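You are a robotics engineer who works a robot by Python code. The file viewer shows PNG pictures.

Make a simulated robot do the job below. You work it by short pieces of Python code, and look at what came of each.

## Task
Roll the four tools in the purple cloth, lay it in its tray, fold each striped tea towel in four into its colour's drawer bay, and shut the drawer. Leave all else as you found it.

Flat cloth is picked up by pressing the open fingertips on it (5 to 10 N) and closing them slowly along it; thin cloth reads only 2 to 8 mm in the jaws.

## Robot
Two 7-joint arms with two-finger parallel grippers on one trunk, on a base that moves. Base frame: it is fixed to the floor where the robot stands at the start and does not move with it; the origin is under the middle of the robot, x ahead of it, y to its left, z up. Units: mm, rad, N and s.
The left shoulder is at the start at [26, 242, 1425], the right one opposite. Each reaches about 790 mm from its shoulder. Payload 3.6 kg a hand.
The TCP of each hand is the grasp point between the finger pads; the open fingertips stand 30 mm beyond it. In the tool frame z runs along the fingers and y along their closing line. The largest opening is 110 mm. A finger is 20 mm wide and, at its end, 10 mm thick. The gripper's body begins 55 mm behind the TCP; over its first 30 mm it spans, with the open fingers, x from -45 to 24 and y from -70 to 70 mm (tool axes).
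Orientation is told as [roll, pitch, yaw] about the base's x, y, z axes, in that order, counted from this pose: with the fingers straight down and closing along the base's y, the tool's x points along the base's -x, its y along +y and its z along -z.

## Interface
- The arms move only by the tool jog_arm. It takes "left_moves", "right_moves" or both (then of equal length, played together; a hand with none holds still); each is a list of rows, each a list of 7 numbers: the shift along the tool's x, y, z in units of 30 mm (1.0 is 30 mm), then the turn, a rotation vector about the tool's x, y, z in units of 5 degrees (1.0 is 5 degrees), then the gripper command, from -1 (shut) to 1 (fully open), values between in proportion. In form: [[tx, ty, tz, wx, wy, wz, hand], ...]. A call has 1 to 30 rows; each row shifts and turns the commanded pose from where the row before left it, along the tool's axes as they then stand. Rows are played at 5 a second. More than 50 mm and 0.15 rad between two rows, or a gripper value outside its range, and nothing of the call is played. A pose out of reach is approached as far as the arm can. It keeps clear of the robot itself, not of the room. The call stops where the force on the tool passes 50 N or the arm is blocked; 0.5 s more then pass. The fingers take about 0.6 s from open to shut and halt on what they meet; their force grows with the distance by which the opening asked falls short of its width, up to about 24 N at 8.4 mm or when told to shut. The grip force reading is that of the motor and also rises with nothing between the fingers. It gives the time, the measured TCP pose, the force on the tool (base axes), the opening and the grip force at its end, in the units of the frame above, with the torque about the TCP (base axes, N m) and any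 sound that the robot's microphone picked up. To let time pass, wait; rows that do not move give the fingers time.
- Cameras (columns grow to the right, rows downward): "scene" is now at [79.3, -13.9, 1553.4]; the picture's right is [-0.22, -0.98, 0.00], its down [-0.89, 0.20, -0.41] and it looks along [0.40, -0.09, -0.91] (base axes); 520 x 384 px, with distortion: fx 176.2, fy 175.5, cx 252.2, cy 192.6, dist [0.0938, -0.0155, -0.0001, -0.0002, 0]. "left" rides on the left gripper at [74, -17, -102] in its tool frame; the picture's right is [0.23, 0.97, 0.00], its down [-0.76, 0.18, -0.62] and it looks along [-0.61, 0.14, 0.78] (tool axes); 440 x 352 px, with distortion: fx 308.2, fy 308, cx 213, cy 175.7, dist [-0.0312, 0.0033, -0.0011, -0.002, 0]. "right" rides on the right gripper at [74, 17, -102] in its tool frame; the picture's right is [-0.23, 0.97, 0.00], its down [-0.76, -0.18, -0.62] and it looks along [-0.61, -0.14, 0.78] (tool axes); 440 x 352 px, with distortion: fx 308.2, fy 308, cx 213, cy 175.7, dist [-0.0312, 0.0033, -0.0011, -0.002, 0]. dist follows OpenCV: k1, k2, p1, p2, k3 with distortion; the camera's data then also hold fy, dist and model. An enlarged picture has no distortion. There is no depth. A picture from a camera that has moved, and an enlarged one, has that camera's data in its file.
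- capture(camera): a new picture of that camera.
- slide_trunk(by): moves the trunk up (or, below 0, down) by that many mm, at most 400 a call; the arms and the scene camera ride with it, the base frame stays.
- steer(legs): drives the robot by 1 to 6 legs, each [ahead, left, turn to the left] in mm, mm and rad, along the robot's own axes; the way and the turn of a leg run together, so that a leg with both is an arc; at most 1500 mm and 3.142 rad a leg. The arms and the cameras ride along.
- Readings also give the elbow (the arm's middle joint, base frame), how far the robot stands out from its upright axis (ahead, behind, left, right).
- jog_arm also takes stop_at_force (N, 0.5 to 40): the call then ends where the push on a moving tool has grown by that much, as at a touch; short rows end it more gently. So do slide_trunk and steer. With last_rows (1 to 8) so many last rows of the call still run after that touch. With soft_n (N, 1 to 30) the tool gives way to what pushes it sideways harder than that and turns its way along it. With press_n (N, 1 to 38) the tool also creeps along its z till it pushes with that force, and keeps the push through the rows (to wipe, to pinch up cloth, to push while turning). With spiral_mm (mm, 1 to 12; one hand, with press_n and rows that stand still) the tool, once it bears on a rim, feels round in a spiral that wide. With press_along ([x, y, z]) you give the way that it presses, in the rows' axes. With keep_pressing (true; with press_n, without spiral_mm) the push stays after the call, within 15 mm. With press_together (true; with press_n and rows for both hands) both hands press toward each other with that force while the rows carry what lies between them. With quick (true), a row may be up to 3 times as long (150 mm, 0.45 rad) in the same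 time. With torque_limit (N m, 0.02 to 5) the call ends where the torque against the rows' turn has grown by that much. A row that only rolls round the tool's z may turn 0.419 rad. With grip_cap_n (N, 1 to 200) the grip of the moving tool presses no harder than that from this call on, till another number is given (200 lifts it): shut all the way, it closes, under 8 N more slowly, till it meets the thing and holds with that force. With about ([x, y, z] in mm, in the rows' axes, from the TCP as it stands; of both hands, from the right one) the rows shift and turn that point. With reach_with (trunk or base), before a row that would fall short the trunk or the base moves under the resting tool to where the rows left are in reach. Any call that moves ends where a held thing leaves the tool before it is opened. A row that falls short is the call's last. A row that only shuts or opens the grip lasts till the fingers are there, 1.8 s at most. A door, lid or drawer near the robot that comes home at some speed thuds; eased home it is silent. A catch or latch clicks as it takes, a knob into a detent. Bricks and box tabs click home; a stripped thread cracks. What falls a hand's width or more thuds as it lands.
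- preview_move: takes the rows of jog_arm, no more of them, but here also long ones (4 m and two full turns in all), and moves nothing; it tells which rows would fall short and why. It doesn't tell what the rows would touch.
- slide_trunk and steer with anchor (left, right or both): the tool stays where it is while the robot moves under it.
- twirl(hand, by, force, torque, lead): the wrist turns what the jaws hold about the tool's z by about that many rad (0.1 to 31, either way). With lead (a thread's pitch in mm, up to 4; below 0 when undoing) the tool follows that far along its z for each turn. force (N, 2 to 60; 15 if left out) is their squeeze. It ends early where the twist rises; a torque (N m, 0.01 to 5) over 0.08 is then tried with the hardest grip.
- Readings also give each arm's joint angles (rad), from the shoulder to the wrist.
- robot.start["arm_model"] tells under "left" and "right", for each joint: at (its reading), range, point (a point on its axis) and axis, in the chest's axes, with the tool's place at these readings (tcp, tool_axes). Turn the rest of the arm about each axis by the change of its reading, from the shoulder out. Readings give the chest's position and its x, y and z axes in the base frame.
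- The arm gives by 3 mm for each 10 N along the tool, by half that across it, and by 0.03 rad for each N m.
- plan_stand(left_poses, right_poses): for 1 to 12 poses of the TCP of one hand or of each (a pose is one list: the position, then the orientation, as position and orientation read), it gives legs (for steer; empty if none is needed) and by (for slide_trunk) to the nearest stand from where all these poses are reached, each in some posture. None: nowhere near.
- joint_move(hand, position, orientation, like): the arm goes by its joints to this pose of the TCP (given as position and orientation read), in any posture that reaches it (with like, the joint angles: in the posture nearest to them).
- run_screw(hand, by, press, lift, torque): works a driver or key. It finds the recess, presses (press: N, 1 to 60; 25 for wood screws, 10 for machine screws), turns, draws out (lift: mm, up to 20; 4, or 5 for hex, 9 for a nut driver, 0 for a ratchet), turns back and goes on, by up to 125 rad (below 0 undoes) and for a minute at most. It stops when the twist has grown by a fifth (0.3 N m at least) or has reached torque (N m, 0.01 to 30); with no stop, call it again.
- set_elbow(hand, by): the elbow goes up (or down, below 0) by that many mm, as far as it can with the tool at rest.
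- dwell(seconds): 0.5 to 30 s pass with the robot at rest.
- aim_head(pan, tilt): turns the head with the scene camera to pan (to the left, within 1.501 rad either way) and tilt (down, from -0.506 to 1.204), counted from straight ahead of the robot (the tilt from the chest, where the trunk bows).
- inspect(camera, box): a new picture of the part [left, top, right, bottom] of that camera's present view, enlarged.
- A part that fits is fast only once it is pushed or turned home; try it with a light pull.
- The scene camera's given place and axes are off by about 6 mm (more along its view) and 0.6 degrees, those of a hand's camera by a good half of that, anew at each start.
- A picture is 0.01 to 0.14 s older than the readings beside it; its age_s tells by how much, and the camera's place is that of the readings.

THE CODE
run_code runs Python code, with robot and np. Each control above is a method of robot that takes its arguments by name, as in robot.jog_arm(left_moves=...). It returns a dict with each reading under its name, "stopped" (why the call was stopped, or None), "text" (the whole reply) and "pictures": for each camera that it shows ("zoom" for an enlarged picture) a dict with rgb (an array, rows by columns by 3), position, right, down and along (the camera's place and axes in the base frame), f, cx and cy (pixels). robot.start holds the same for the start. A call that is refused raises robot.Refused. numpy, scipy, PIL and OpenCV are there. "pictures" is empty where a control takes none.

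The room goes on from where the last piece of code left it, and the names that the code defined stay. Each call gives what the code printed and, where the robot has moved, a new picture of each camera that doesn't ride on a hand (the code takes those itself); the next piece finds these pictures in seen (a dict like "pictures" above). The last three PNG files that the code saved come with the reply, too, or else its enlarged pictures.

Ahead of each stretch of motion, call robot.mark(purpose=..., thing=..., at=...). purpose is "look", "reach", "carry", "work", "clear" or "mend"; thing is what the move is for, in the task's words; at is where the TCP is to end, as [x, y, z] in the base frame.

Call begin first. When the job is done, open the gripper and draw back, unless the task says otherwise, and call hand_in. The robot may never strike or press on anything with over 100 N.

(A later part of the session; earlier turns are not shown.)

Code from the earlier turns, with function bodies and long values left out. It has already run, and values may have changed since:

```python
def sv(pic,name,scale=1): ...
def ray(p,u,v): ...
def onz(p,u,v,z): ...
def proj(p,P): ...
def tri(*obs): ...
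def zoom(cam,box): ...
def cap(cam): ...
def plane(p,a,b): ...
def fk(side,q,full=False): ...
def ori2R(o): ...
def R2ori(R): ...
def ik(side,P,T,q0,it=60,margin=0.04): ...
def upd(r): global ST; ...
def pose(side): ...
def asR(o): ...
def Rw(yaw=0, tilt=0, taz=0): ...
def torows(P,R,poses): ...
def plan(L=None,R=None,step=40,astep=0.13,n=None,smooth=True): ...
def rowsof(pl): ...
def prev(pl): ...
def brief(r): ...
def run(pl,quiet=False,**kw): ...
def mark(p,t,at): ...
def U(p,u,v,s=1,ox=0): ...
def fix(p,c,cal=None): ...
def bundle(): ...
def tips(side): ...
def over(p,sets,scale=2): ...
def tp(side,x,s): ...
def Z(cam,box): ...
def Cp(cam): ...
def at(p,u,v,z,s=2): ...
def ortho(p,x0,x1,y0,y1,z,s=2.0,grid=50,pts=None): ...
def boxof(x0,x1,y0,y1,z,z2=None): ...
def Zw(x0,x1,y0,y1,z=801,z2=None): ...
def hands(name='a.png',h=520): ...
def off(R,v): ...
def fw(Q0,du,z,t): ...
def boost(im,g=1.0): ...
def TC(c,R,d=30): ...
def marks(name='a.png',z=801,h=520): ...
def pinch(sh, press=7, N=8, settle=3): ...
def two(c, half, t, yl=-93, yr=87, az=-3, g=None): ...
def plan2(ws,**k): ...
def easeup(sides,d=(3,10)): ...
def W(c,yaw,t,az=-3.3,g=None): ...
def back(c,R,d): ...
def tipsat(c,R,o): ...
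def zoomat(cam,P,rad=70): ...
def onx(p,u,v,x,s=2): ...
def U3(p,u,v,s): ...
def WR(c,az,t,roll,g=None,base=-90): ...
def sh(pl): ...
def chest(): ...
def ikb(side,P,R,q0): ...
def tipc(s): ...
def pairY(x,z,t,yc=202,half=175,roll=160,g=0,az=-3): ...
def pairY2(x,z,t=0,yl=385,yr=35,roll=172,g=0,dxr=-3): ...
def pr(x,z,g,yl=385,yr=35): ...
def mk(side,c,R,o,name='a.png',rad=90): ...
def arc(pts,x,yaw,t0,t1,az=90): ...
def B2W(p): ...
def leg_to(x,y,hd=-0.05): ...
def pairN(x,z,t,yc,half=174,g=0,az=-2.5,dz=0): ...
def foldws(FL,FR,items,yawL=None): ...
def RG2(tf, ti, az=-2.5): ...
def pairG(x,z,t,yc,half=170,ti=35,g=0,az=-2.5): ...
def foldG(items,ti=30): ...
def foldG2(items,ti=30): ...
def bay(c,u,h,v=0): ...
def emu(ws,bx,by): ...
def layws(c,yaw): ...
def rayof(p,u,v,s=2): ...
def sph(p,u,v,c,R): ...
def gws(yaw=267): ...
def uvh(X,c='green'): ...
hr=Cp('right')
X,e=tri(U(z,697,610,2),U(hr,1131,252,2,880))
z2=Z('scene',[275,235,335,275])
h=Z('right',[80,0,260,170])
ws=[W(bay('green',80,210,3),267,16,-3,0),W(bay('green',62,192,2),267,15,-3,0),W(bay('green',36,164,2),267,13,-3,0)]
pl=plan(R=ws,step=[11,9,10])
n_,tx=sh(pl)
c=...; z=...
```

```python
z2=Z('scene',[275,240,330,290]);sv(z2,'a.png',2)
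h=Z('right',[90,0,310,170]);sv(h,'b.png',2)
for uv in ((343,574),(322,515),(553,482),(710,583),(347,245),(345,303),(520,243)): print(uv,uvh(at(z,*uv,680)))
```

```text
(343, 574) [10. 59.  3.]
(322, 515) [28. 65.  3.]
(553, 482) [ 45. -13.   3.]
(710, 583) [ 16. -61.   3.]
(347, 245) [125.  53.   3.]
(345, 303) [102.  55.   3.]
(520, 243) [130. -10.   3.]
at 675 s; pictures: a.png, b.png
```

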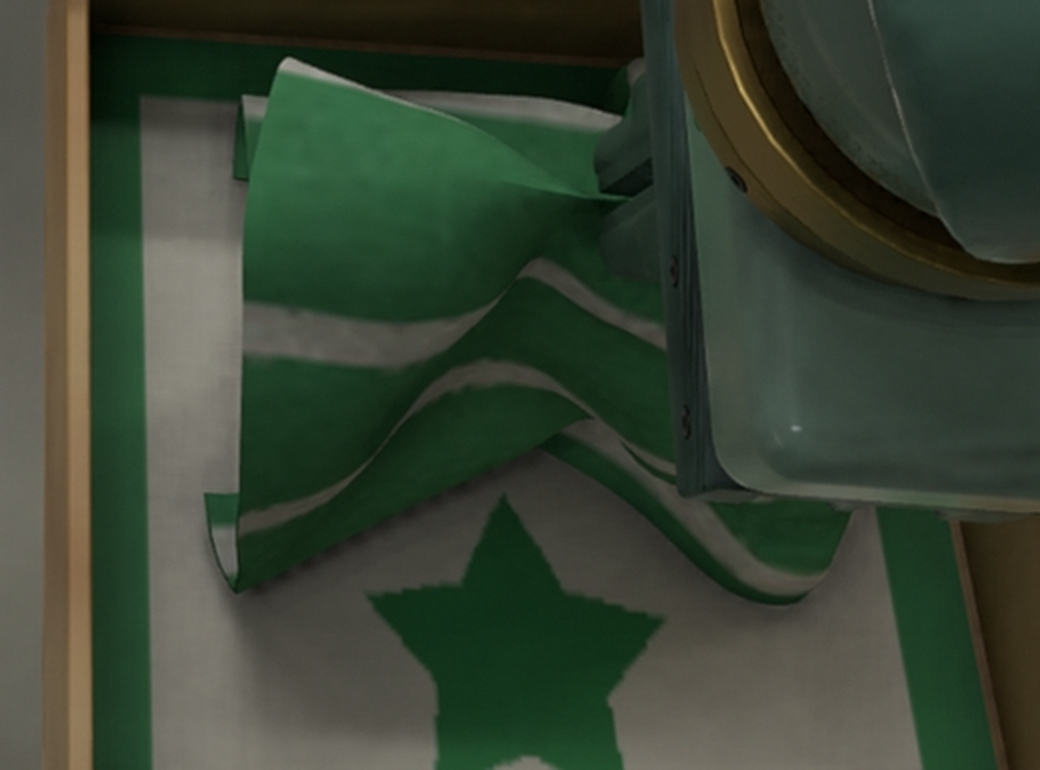

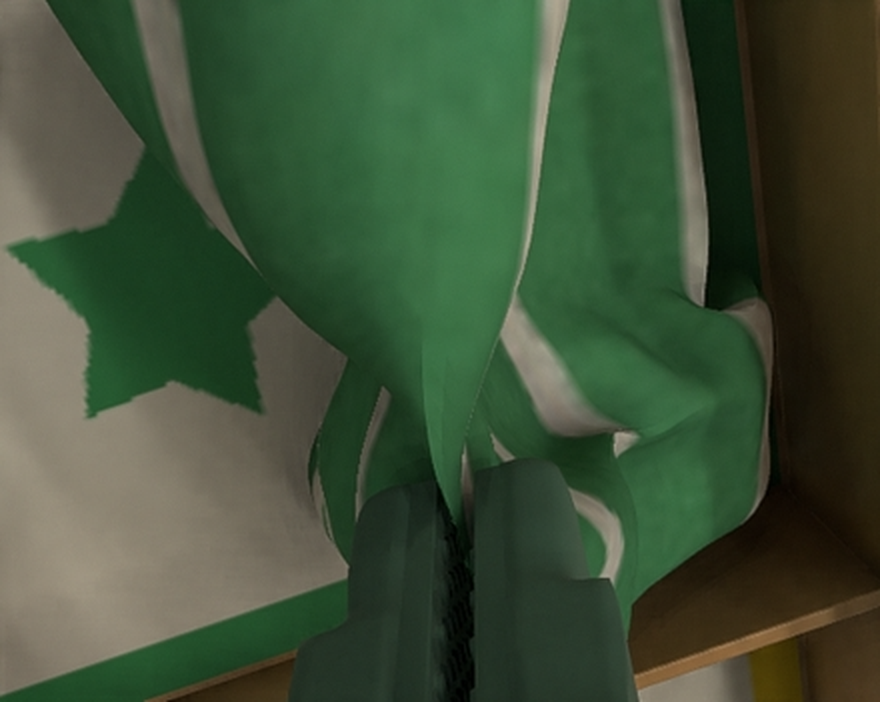

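```python
def gB():
    return [W(bay('green',118,230,-15),87,8,-3,0),W(bay('green',92,195,-15),87,6,-3,0),W(bay('green',-22,100,-15),87,2,-3,0),W(bay('green',-90,24,-15),87,0,-3,0),W(bay('green',-106,20,-15),87,0,-3,0),W(bay('green',-100,125,-15),87,0,-3,0)]
for t in (8,12,16):
    ws=[W(bay('green',48,235,0),267,14,-3,0),W(bay('green',42,282,-5),225,max(t,12),-3,0),W(bay('green',42,285,-10),150,t,-3,0),W(bay('green',62,262,-15),87,t,-3,0)]
    print(t,sh(plan(R=ws+gB(),step=150,astep=0.4,smooth=False)))
```

```text
8 (16, 'right hand would fall short: row 4, 5, 6, 7, 8, 9 (row 4: joint 5, 6 at its end; short by 3.0 mm and 0.209 rad; other posture ok)')
12 (16, 'right hand would fall short: row 6, 7 (row 6: joint 5, 6 at its end; short by 3.0 mm and 0.157 rad; other posture ok)')
16 (16, 'every row is in reach')
at 675 s; pictures: scene
```

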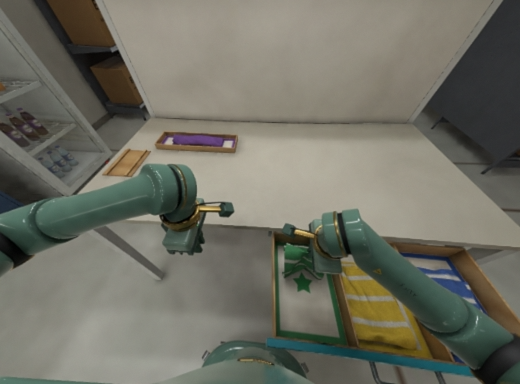

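```python
t=16
ws=[W(bay('green',46,235,0),267,15,-3,0),W(bay('green',40,284,-5),235,t,-3,0),W(bay('green',40,286,-10),140,t,-3,0),W(bay('green',58,268,-15),87,t,-3,0),W(bay('green',98,240,-15),87,13,-3,0)]
pl=plan(R=ws,step=[20,20,20,20,14],astep=0.14);n_,tx=sh(pl);print(n_,tx)
if 'every' in tx:
    mark('mend','green tea towel',ws[-1][0]);r=run(pl)
    c=tipc('right');z=zoomat('scene',c+[0,0,-140],200);sv(z,'a.png',2);hands('b.png',704)
```

```text
31 every row is in reach
left [337.9 333.6 934.5] [ 0.2 -0.1 86.6] F [ 0.9 -1.2 -0.4] open 11.8 gf 0.1 elb [ 279.5  607.5 1047.1] q [1.0, 0.71, -1.11, 2.3, 2.06, -2.39, -2.41]
right [410.9  16.  947.9] [-12.8   0.2  87.3] F [ 0.4 -0.1 -0.6] open 3.1 gf 24.0 elb [ 220.4 -186.7  988.2] q [0.78, 0.49, -0.73, 2.13, 2.67, 2.77, 1.35]
t 682.0 stopped None ["right joints allow a turn about the tool's z of: [1.745, -4.538]"] chest [34.0, 195.3, 1204.2]
at 683 s; pictures: scene, a.png, b.png
```

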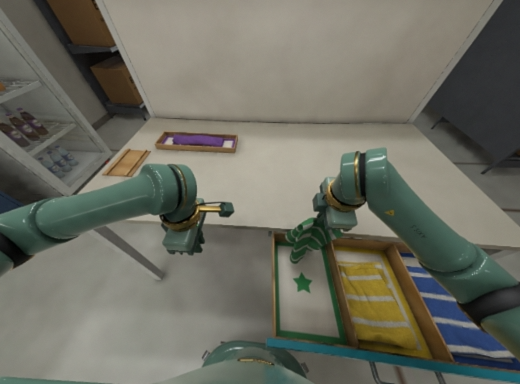

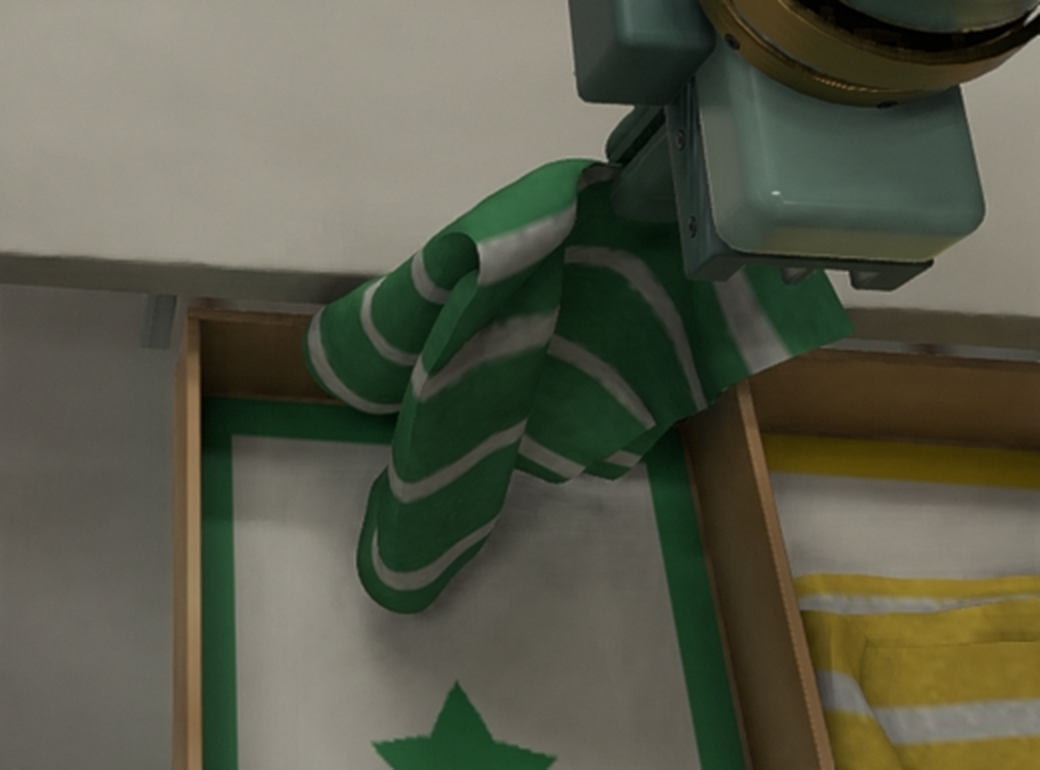

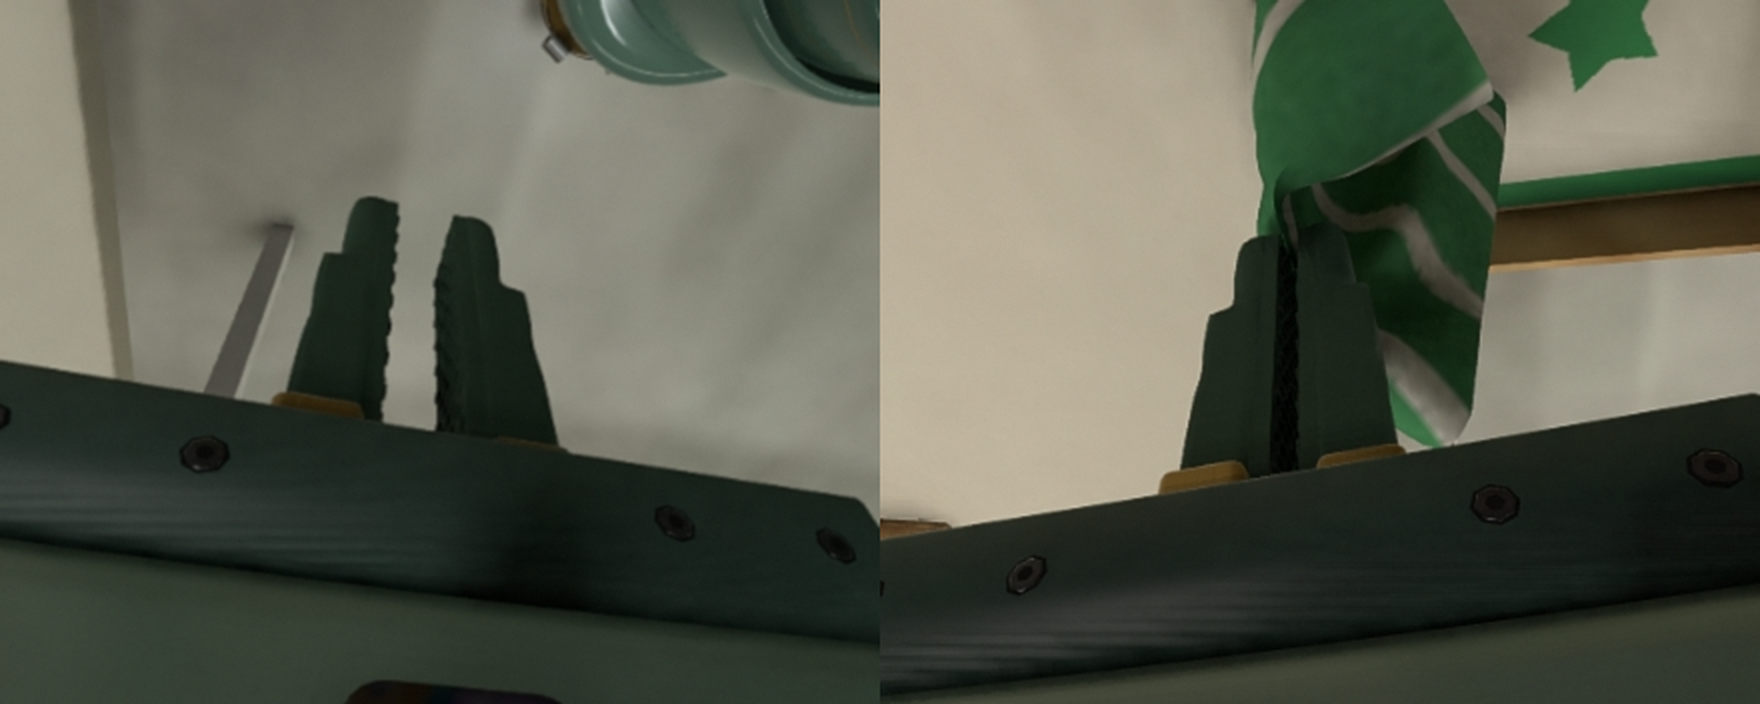

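```python
hr=Cp('right');print(uvh(c))
h=Z('right',[160,0,350,240]);sv(h,'b.png',2)
z2=Z('scene',[278,208,340,272]);sv(z2,'a.png',2)
print('spine tube end',(lambda X,e:(uvh(X),e))(*tri(U(z,478,243,2),U(hr,1452,445,2,880))))
print('spine open end',(lambda X,e:(uvh(X),e))(*tri(U(z,853,328,2),U(hr,1492,88,2,880))))
print('tube foot',(lambda X,e:(uvh(X),e))(*tri(U(z,405,612,2),U(hr,1503,98,2,880))))
for nm,uv in (('foot',(405,612)),('open corner outer',(560,482)),('open corner inner',(612,479)),('mid',(515,467)),('short tube',(308,350))):
    for R_ in (185,205,225):
        X=sph(z,*uv,c,R_);print(nm,R_,uvh(X))
```

```text
[100. -14. 242.]
spine tube end (array([ 67.,  37., 250.]), [1.6, 1.6])
spine open end (array([ 51., -55., 251.]), [1.3, 1.3])
tube foot (array([47., 21., 33.]), [0.2, 0.2])
foot 185 [31. 29. 76.]
foot 205 [41. 24. 49.]
foot 225 [50. 19. 25.]
open corner outer 185 [ 88. -33.  58.]
open corner outer 205 [ 97. -39.  38.]
open corner outer 225 [106. -45.  19.]
open corner inner 185 [ 89. -51.  61.]
open corner inner 205 [ 98. -57.  41.]
open corner inner 225 [107. -64.  22.]
mid 185 [ 93. -18.  57.]
mid 205 [102. -24.  37.]
mid 225 [111. -29.  17.]
short tube 185 [126.  57.  73.]
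short tube 205 [136.  54.  52.]
short tube 225 [147.  50.  31.]
at 684 s; pictures: b.png, a.png
```

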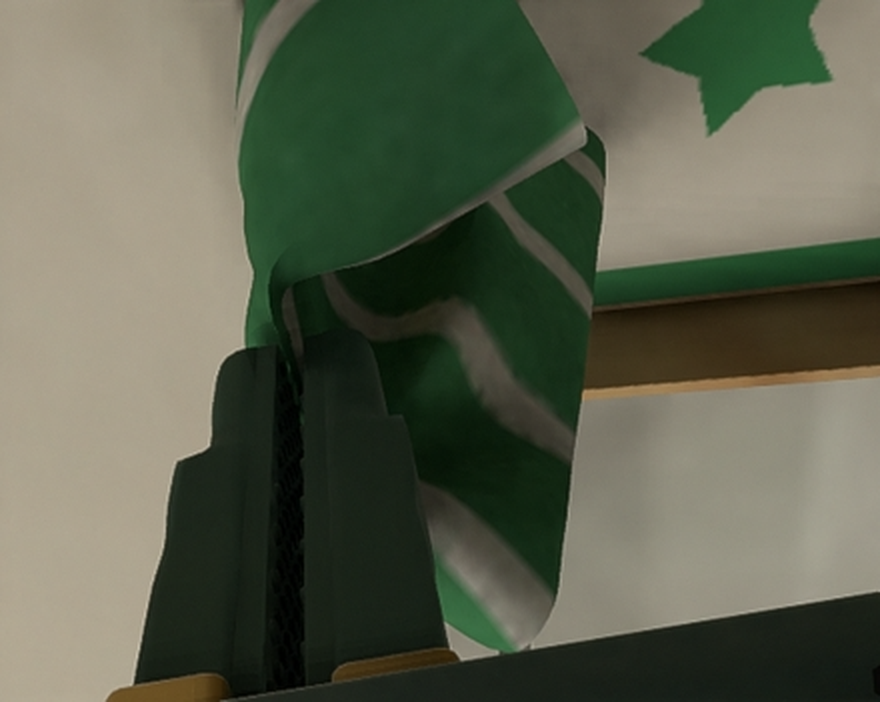

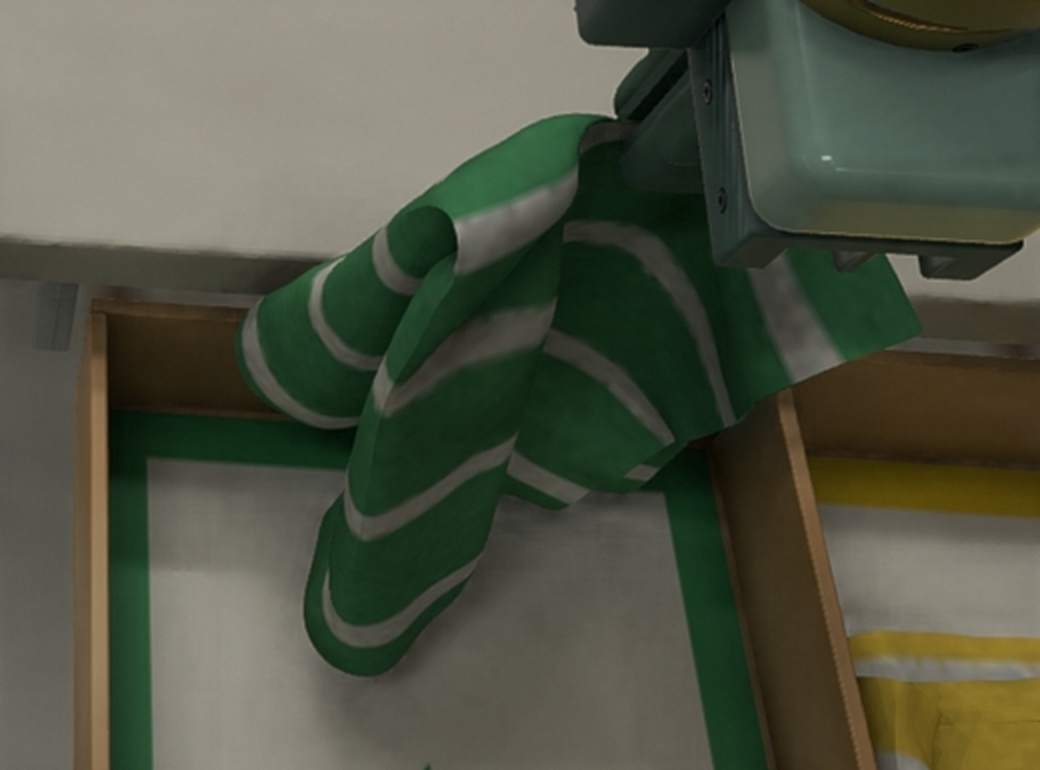

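```python
g=lambda u,h,yaw,t,v=-6: W(bay('green',u,h,v),yaw,t,-3,0)
for t in (18,24,28):
    up=[g(62,285,100,18,-12),g(62,345,160,t,-10),g(110,378,215,t),g(240,378,267,min(t,20)),g(365,356,267,16)]
    dr=[g(290,327,267,16),g(230,296,267,16),g(160,236,267,15),g(85,165,267,14),g(-20,82,267,8),g(-104,24,267,0)]
    print(t,sh(plan(R=up+dr,step=150,astep=0.4,smooth=False)))
```

```text
18 (17, 'right hand would fall short: row 3, 4, 5, 6, 7, 8 (row 3: joint 5, 6 at its end; short by 9.0 mm and 0.122 rad; other posture ok)')
24 (17, 'right hand would fall short: row 5, 6, 7, 8 (row 5: joint 5, 6 at its end; short by 20.0 mm and 0.314 rad; other posture ok)')
28 (17, 'every row is in reach')
at 684 s; pictures: scene
```

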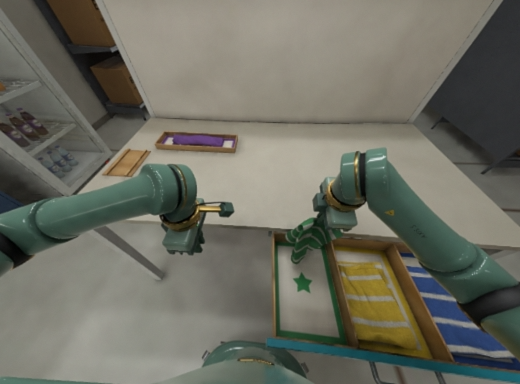

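```python
t=28
up=[g(62,285,100,18,-12),g(62,345,160,t,-10),g(110,378,215,t),g(240,378,267,20),g(365,360,267,16)]
pl=plan(R=up,step=[20,25,25,30,30],astep=0.14);n_,tx=sh(pl);print(n_,tx)
if 'every' in tx:
    mark('mend','green tea towel',up[-1][0]);r=run(pl)
    c=tipc('right');print(uvh(c));z=zoomat('scene',c+[0,0,-130],200);sv(z,'a.png',2);hands('b.png',704)
```

```text
30 every row is in reach
left [337.9 333.7 934.5] [ 0.2 -0.1 86.6] F [-0.2  0.   0.3] open 11.8 gf 0.0 elb [ 278.8  609.3 1051. ] q [1.0, 0.71, -1.11, 2.29, 2.05, -2.39, -2.42]
right [ 674.3    9.3 1065.8] [ 15.8   0.1 -92.9] F [-1.  -0.1 -0.3] open 3.1 gf 24.0 elb [ 351.4  -22.5 1158.3] q [1.46, -0.12, -0.14, 0.66, 2.48, 2.12, -2.12]
t 690.5 stopped None ["right joints allow a turn about the tool's z of: [5.236, -1.047]"] chest [34.9, 196.8, 1206.5]
[365.  -7. 360.]
at 692 s; pictures: scene, a.png, b.png
```

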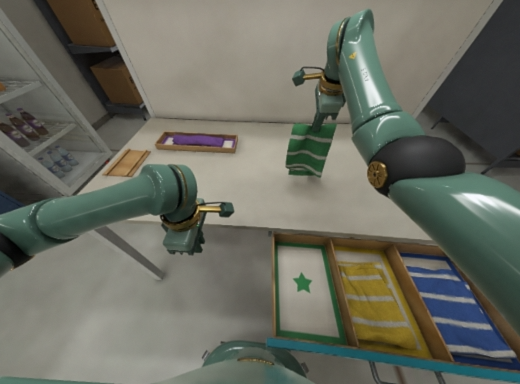

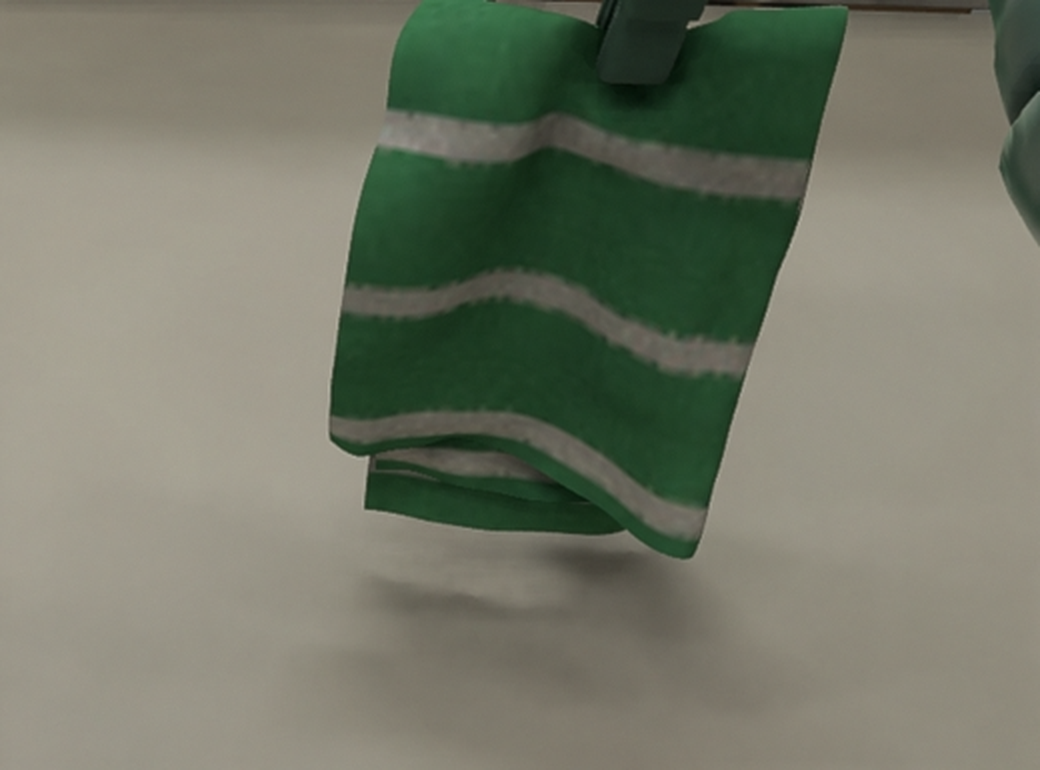

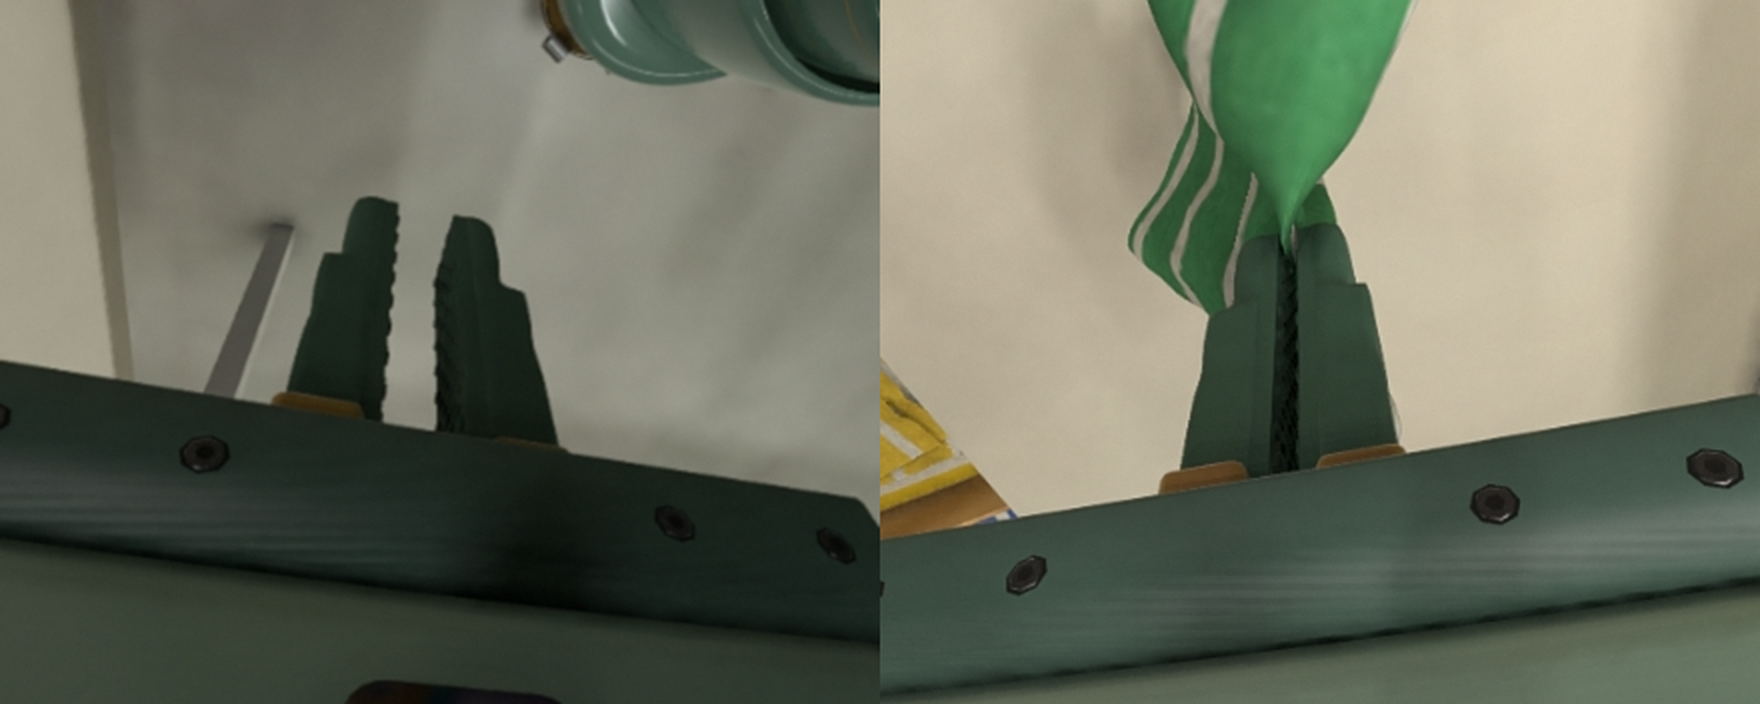

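```python
dr=[g(335,348,267,16),g(275,330,267,16),g(220,298,267,16),g(160,243,267,15),g(105,185,267,14),g(75,160,267,14)]
pl=plan(R=dr,step=[16,16,18,20,20,15]);n_,tx=sh(pl);print(n_,tx)
if 'every' in tx:
    mark('carry','green tea towel',g(-104,24,267,0)[0]);r=run(pl)
    c=tipc('right');print(uvh(c));z=zoomat('scene',c+[90,0,-30],190);sv(z,'a.png',2);hands('b.png',704)
```

```text
23 every row is in reach
left [337.7 333.6 934.5] [ 0.2 -0.1 86.6] F [ 0.4  0.1 -1. ] open 11.8 gf 0.0 elb [ 278.8  609.3 1051. ] q [1.0, 0.71, -1.11, 2.29, 2.06, -2.39, -2.42]
right [383.6  24.  865. ] [ 13.9   0.3 -93.4] F [-0.1  0.1  0.1] open 3.1 gf 23.6 elb [ 126.4 -104.9  908.8] q [0.34, 0.22, -0.48, 2.12, 2.27, 2.6, -2.06]
t 698.9 stopped None ["right joints allow a turn about the tool's z of: [1.047, -1.571]"] chest [34.7, 196.7, 1206.5]
[ 73.  -8. 159.]
at 699 s; pictures: scene, a.png, b.png
```

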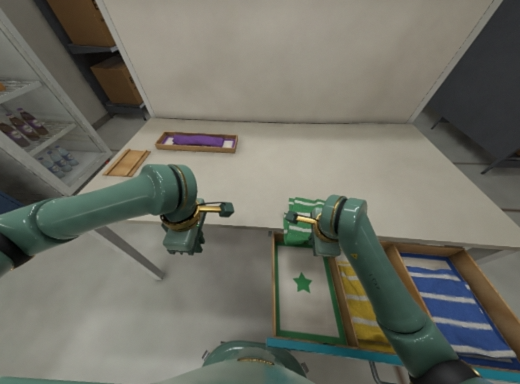

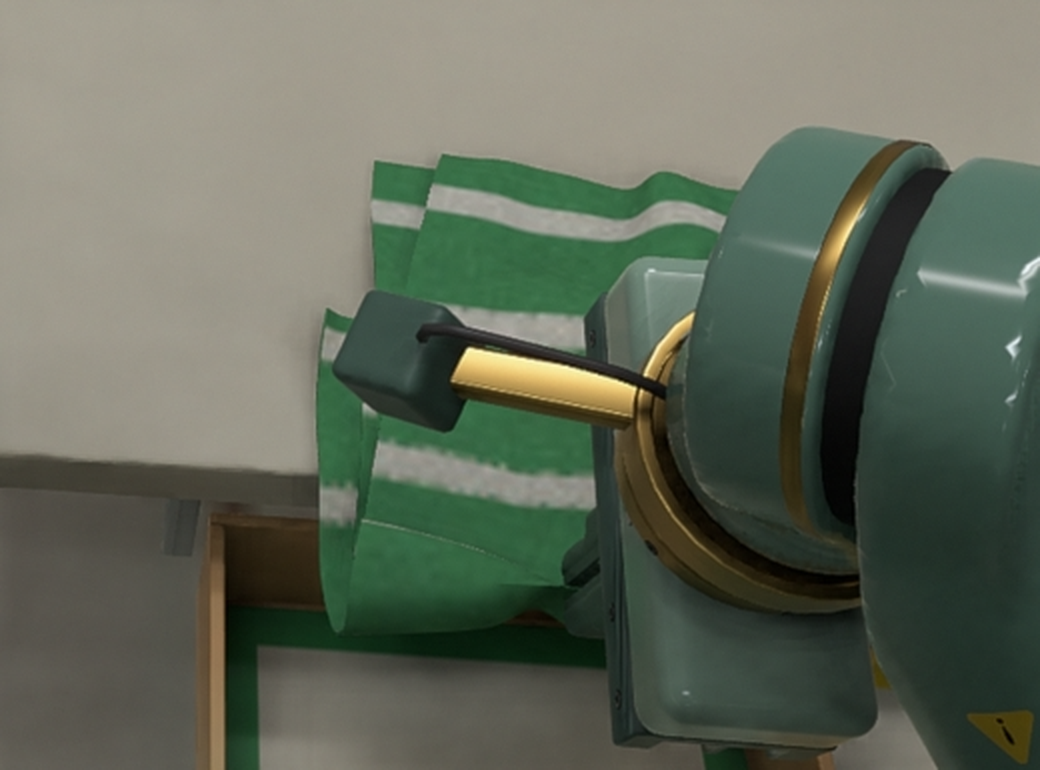

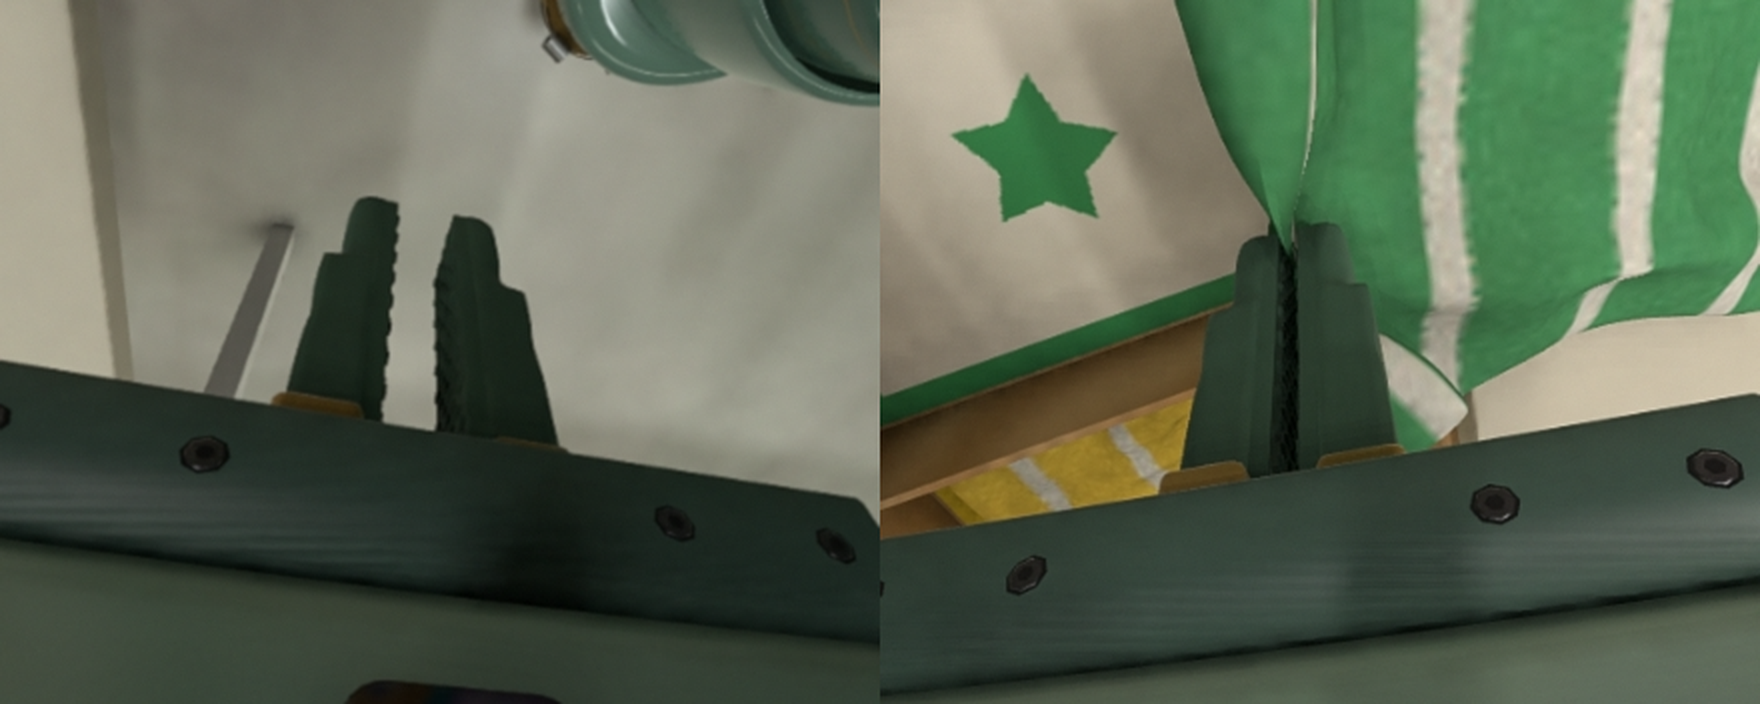

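```python
for uv in ((328,309),(375,161),(443,154),(738,190),(340,632),(320,476),(200,466)): print(uv,uvh(at(z,*uv,802)))
z2=Z('scene',[272,188,332,252]);sv(z2,'a.png',2)
hr=Cp('right')
for uv in ((1462,392),(1570,338),(1660,316),(1755,310)): print(uv,uvh(onz(hr,(uv[0]-880)/2,uv[1]/2,803)))
```

```text
(328, 309) [196.  64. 125.]
(375, 161) [266.  43. 125.]
(443, 154) [271.  17. 125.]
(738, 190) [261. -92. 125.]
(340, 632) [ 73.  65. 125.]
(320, 476) [128.  69. 125.]
(200, 466) [129. 109. 125.]
(1462, 392) [ 127. -100.  126.]
(1570, 338) [172. -92. 126.]
(1660, 316) [210. -98. 126.]
(1755, 310) [ 256. -113.  126.]
at 699 s; pictures: a.png
```

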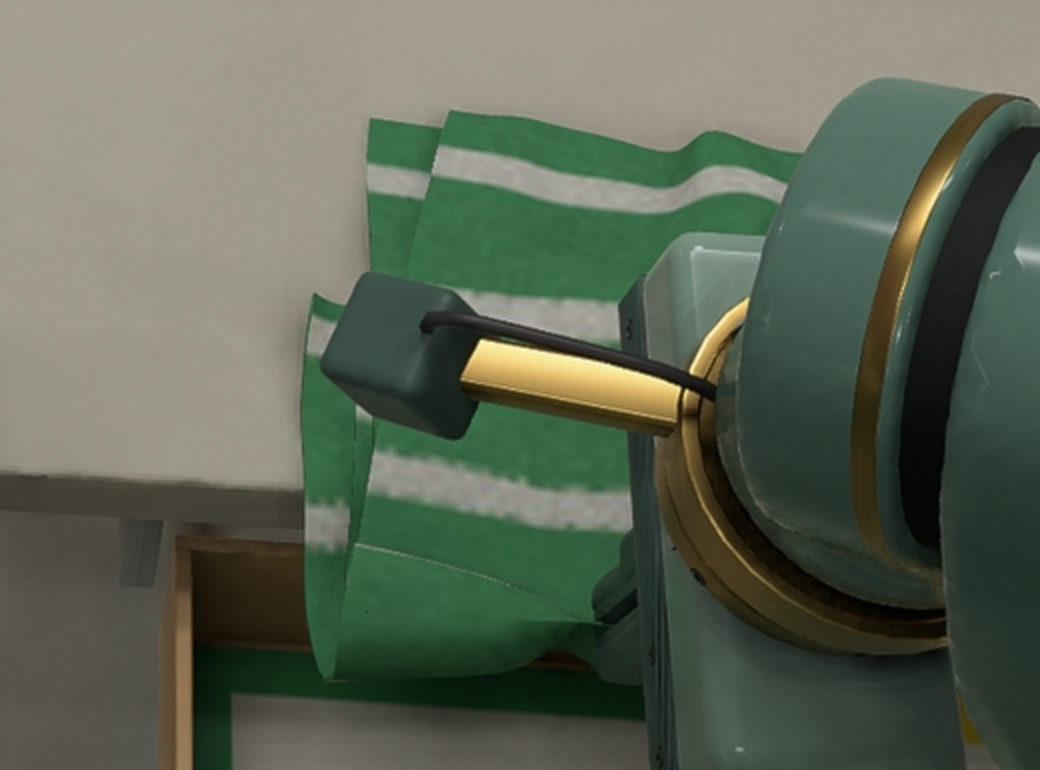

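```python
dr=[g(45,125,267,13,8),g(10,95,267,11,15),g(-25,72,267,8,14)]
pl=plan(R=dr,step=[12,12,10]);n_,tx=sh(pl);print(n_,tx)
print(sh(plan(R=dr+[g(-85,35,267,2,6),g(-106,24,267,0,4),g(-100,125,267,0,4)],step=100,smooth=False)))
if 'every' in tx:
    r=run(pl)
    c=tipc('right');print(uvh(c));z=zoomat('scene',c+[80,0,0],190);sv(z,'a.png',2);hands('b.png',704)
```

```text
13 every row is in reach
(7, 'every row is in reach')
left [337.8 333.6 934.5] [ 0.2 -0.1 86.6] F [ 0.  -0.2  0.5] open 11.8 gf 0.0 elb [ 278.8  609.3 1051. ] q [1.0, 0.71, -1.11, 2.29, 2.05, -2.39, -2.42]
right [291.3  53.  777.2] [  8.1  -0.3 -92.9] F [-0.1 -0.2  0.5] open 3.1 gf 23.7 elb [ 11.4 -69.5 892.3] q [-0.03, 0.13, -0.5, 2.13, 2.28, 2.27, -1.89]
t 702.1 stopped None ["right joints allow a turn about the tool's z of: [0.524, -1.92]"] chest [34.8, 196.8, 1206.5]
[-23.  16.  71.]
at 702 s; pictures: scene, a.png, b.png
```

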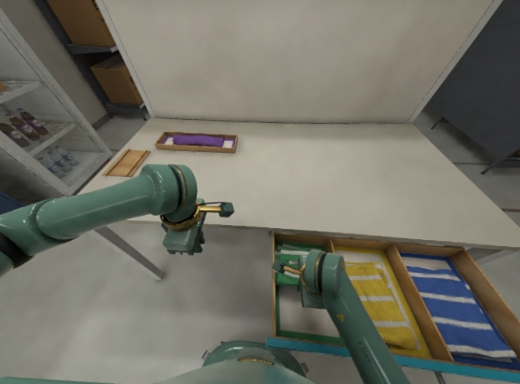

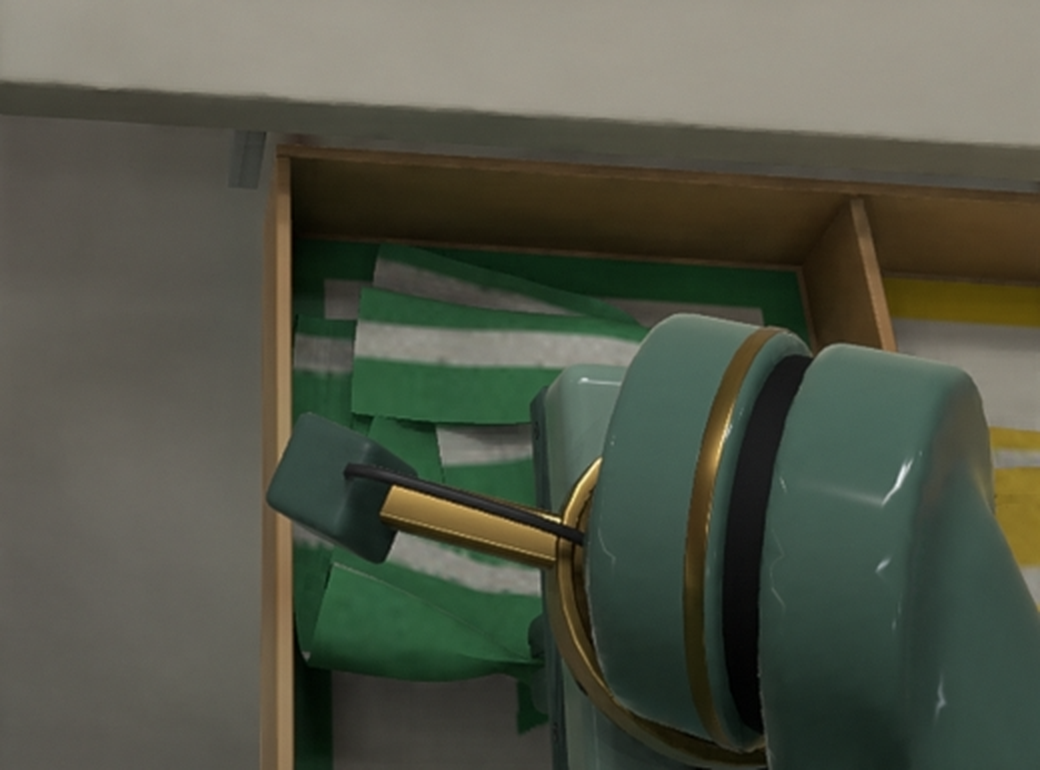

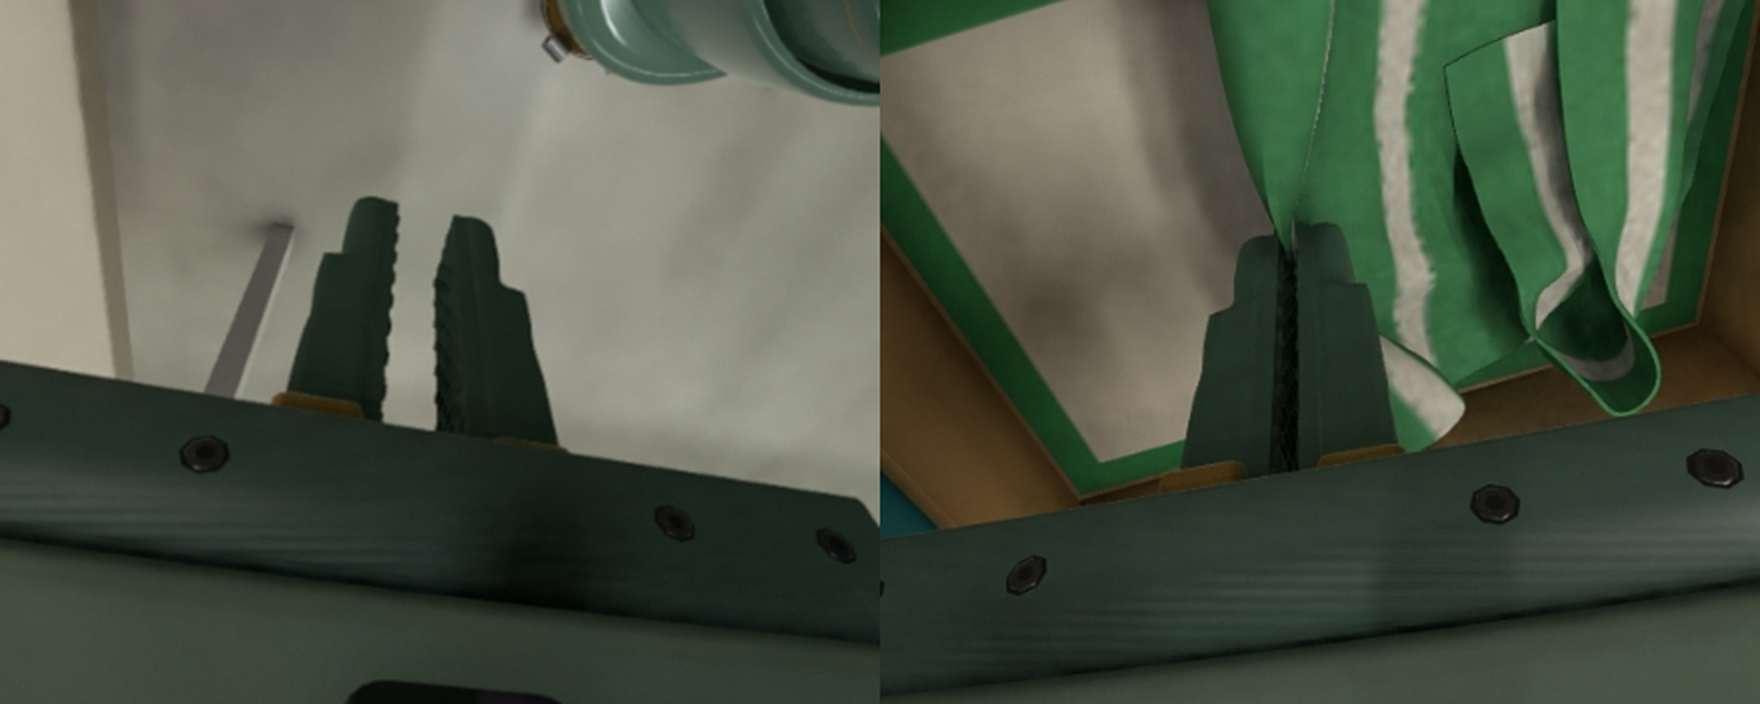

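```python
z2=Z('scene',[270,236,330,292]);sv(z2,'a.png',2)
h=Z('right',[230,0,440,215]);sv(h,'b.png',2)
hr=Cp('right')
for uv in ((382,244),(298,316),(362,288),(352,412),(437,428)): print(uv,uvh(at(z,*uv,680)),uvh(at(z,*uv,710)))
print((lambda X,e:(uvh(X),e))(*tri(U(z,440,482,2),U(hr,1444,67,2,880))))
```

```text
(382, 244) [138.  56.   3.] [124.  60.  33.]
(298, 316) [107.  88.   3.] [94. 91. 33.]
(362, 288) [120.  64.   3.] [106.  68.  33.]
(352, 412) [73. 69.  3.] [61. 73. 33.]
(437, 428) [69. 39.  3.] [58. 44. 33.]
(array([20., 52., 74.]), [5.0, 5.0])
at 702 s; pictures: a.png, b.png
```

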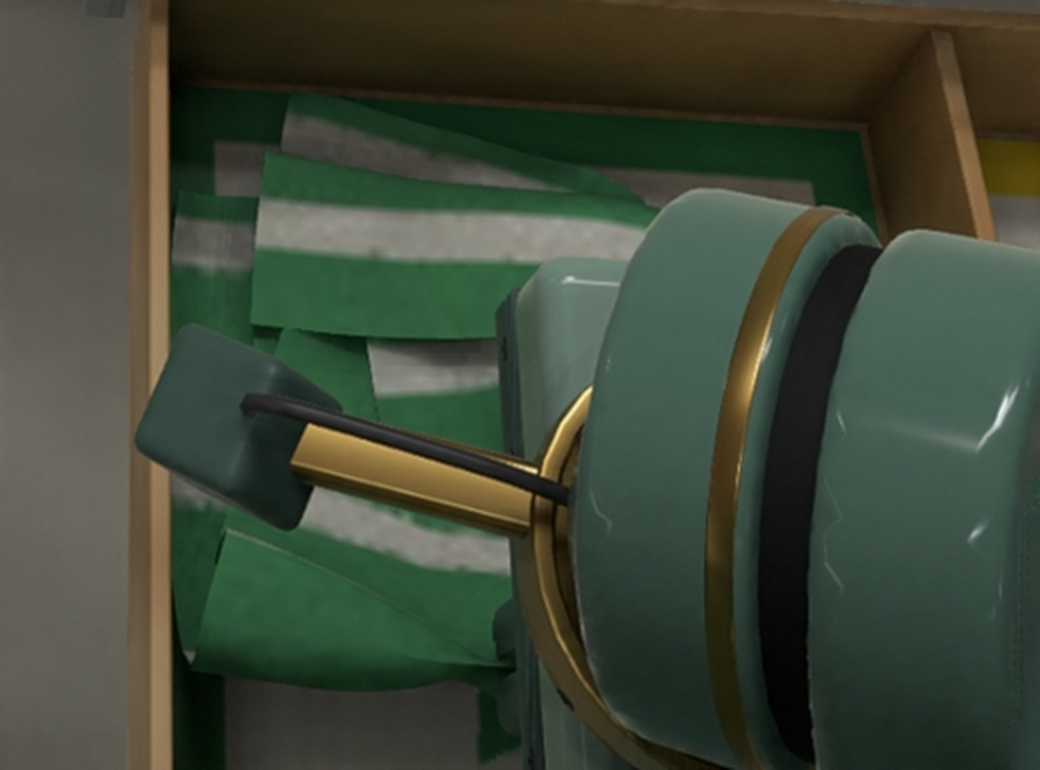

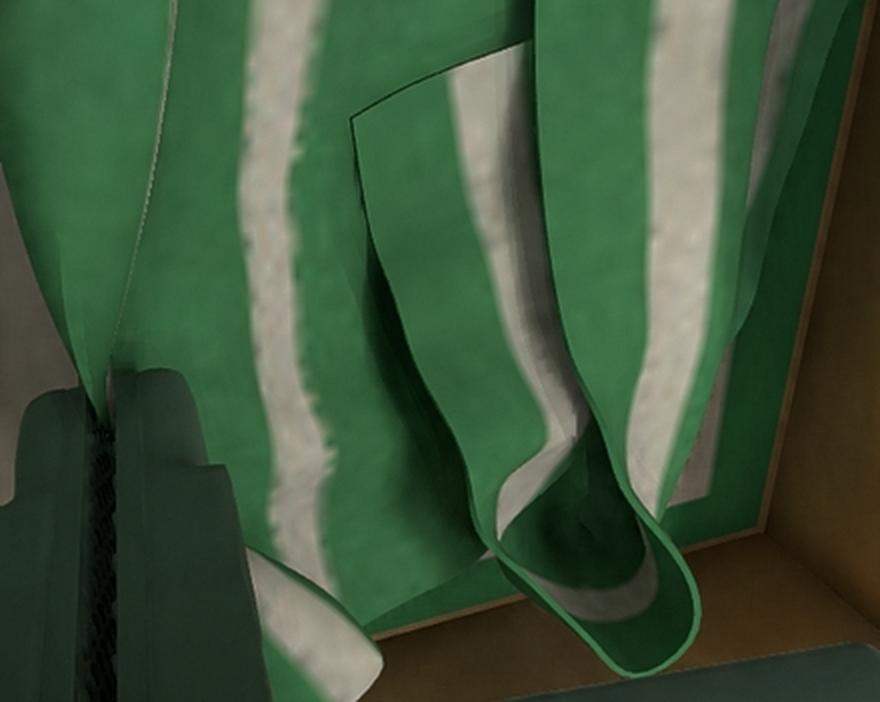

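```python
dr=[g(-18,105,267,9,8),g(-10,138,267,10,4)]
pl=plan(R=dr,step=[12,12]);n_,tx=sh(pl);print(n_,tx)
if 'every' in tx:
    mark('mend','green tea towel',dr[-1][0]);r=run(pl)
    c=tipc('right');print(uvh(c));z=Z('scene',[270,236,330,292]);sv(z,'a.png',2);hands('b.png',704)
```

```text
6 every row is in reach
left [337.9 333.6 934.4] [ 0.2 -0.1 86.6] F [ 0.2  0.6 -0.5] open 11.8 gf 0.0 elb [ 278.8  609.3 1051. ] q [1.0, 0.71, -1.11, 2.29, 2.06, -2.39, -2.42]
right [301.9  40.5 845.8] [  9.9   0.3 -93. ] F [-0.8  1.3  0.1] open 3.1 gf 24.0 elb [  63.3 -118.4  899.9] q [0.15, 0.28, -0.58, 2.3, 2.16, 2.69, -2.03]
t 703.7 stopped None ["right joints allow a turn about the tool's z of: [1.047, -1.745]"] chest [35.0, 196.7, 1206.4]
[-11.   4. 139.]
at 704 s; pictures: scene, a.png, b.png
```

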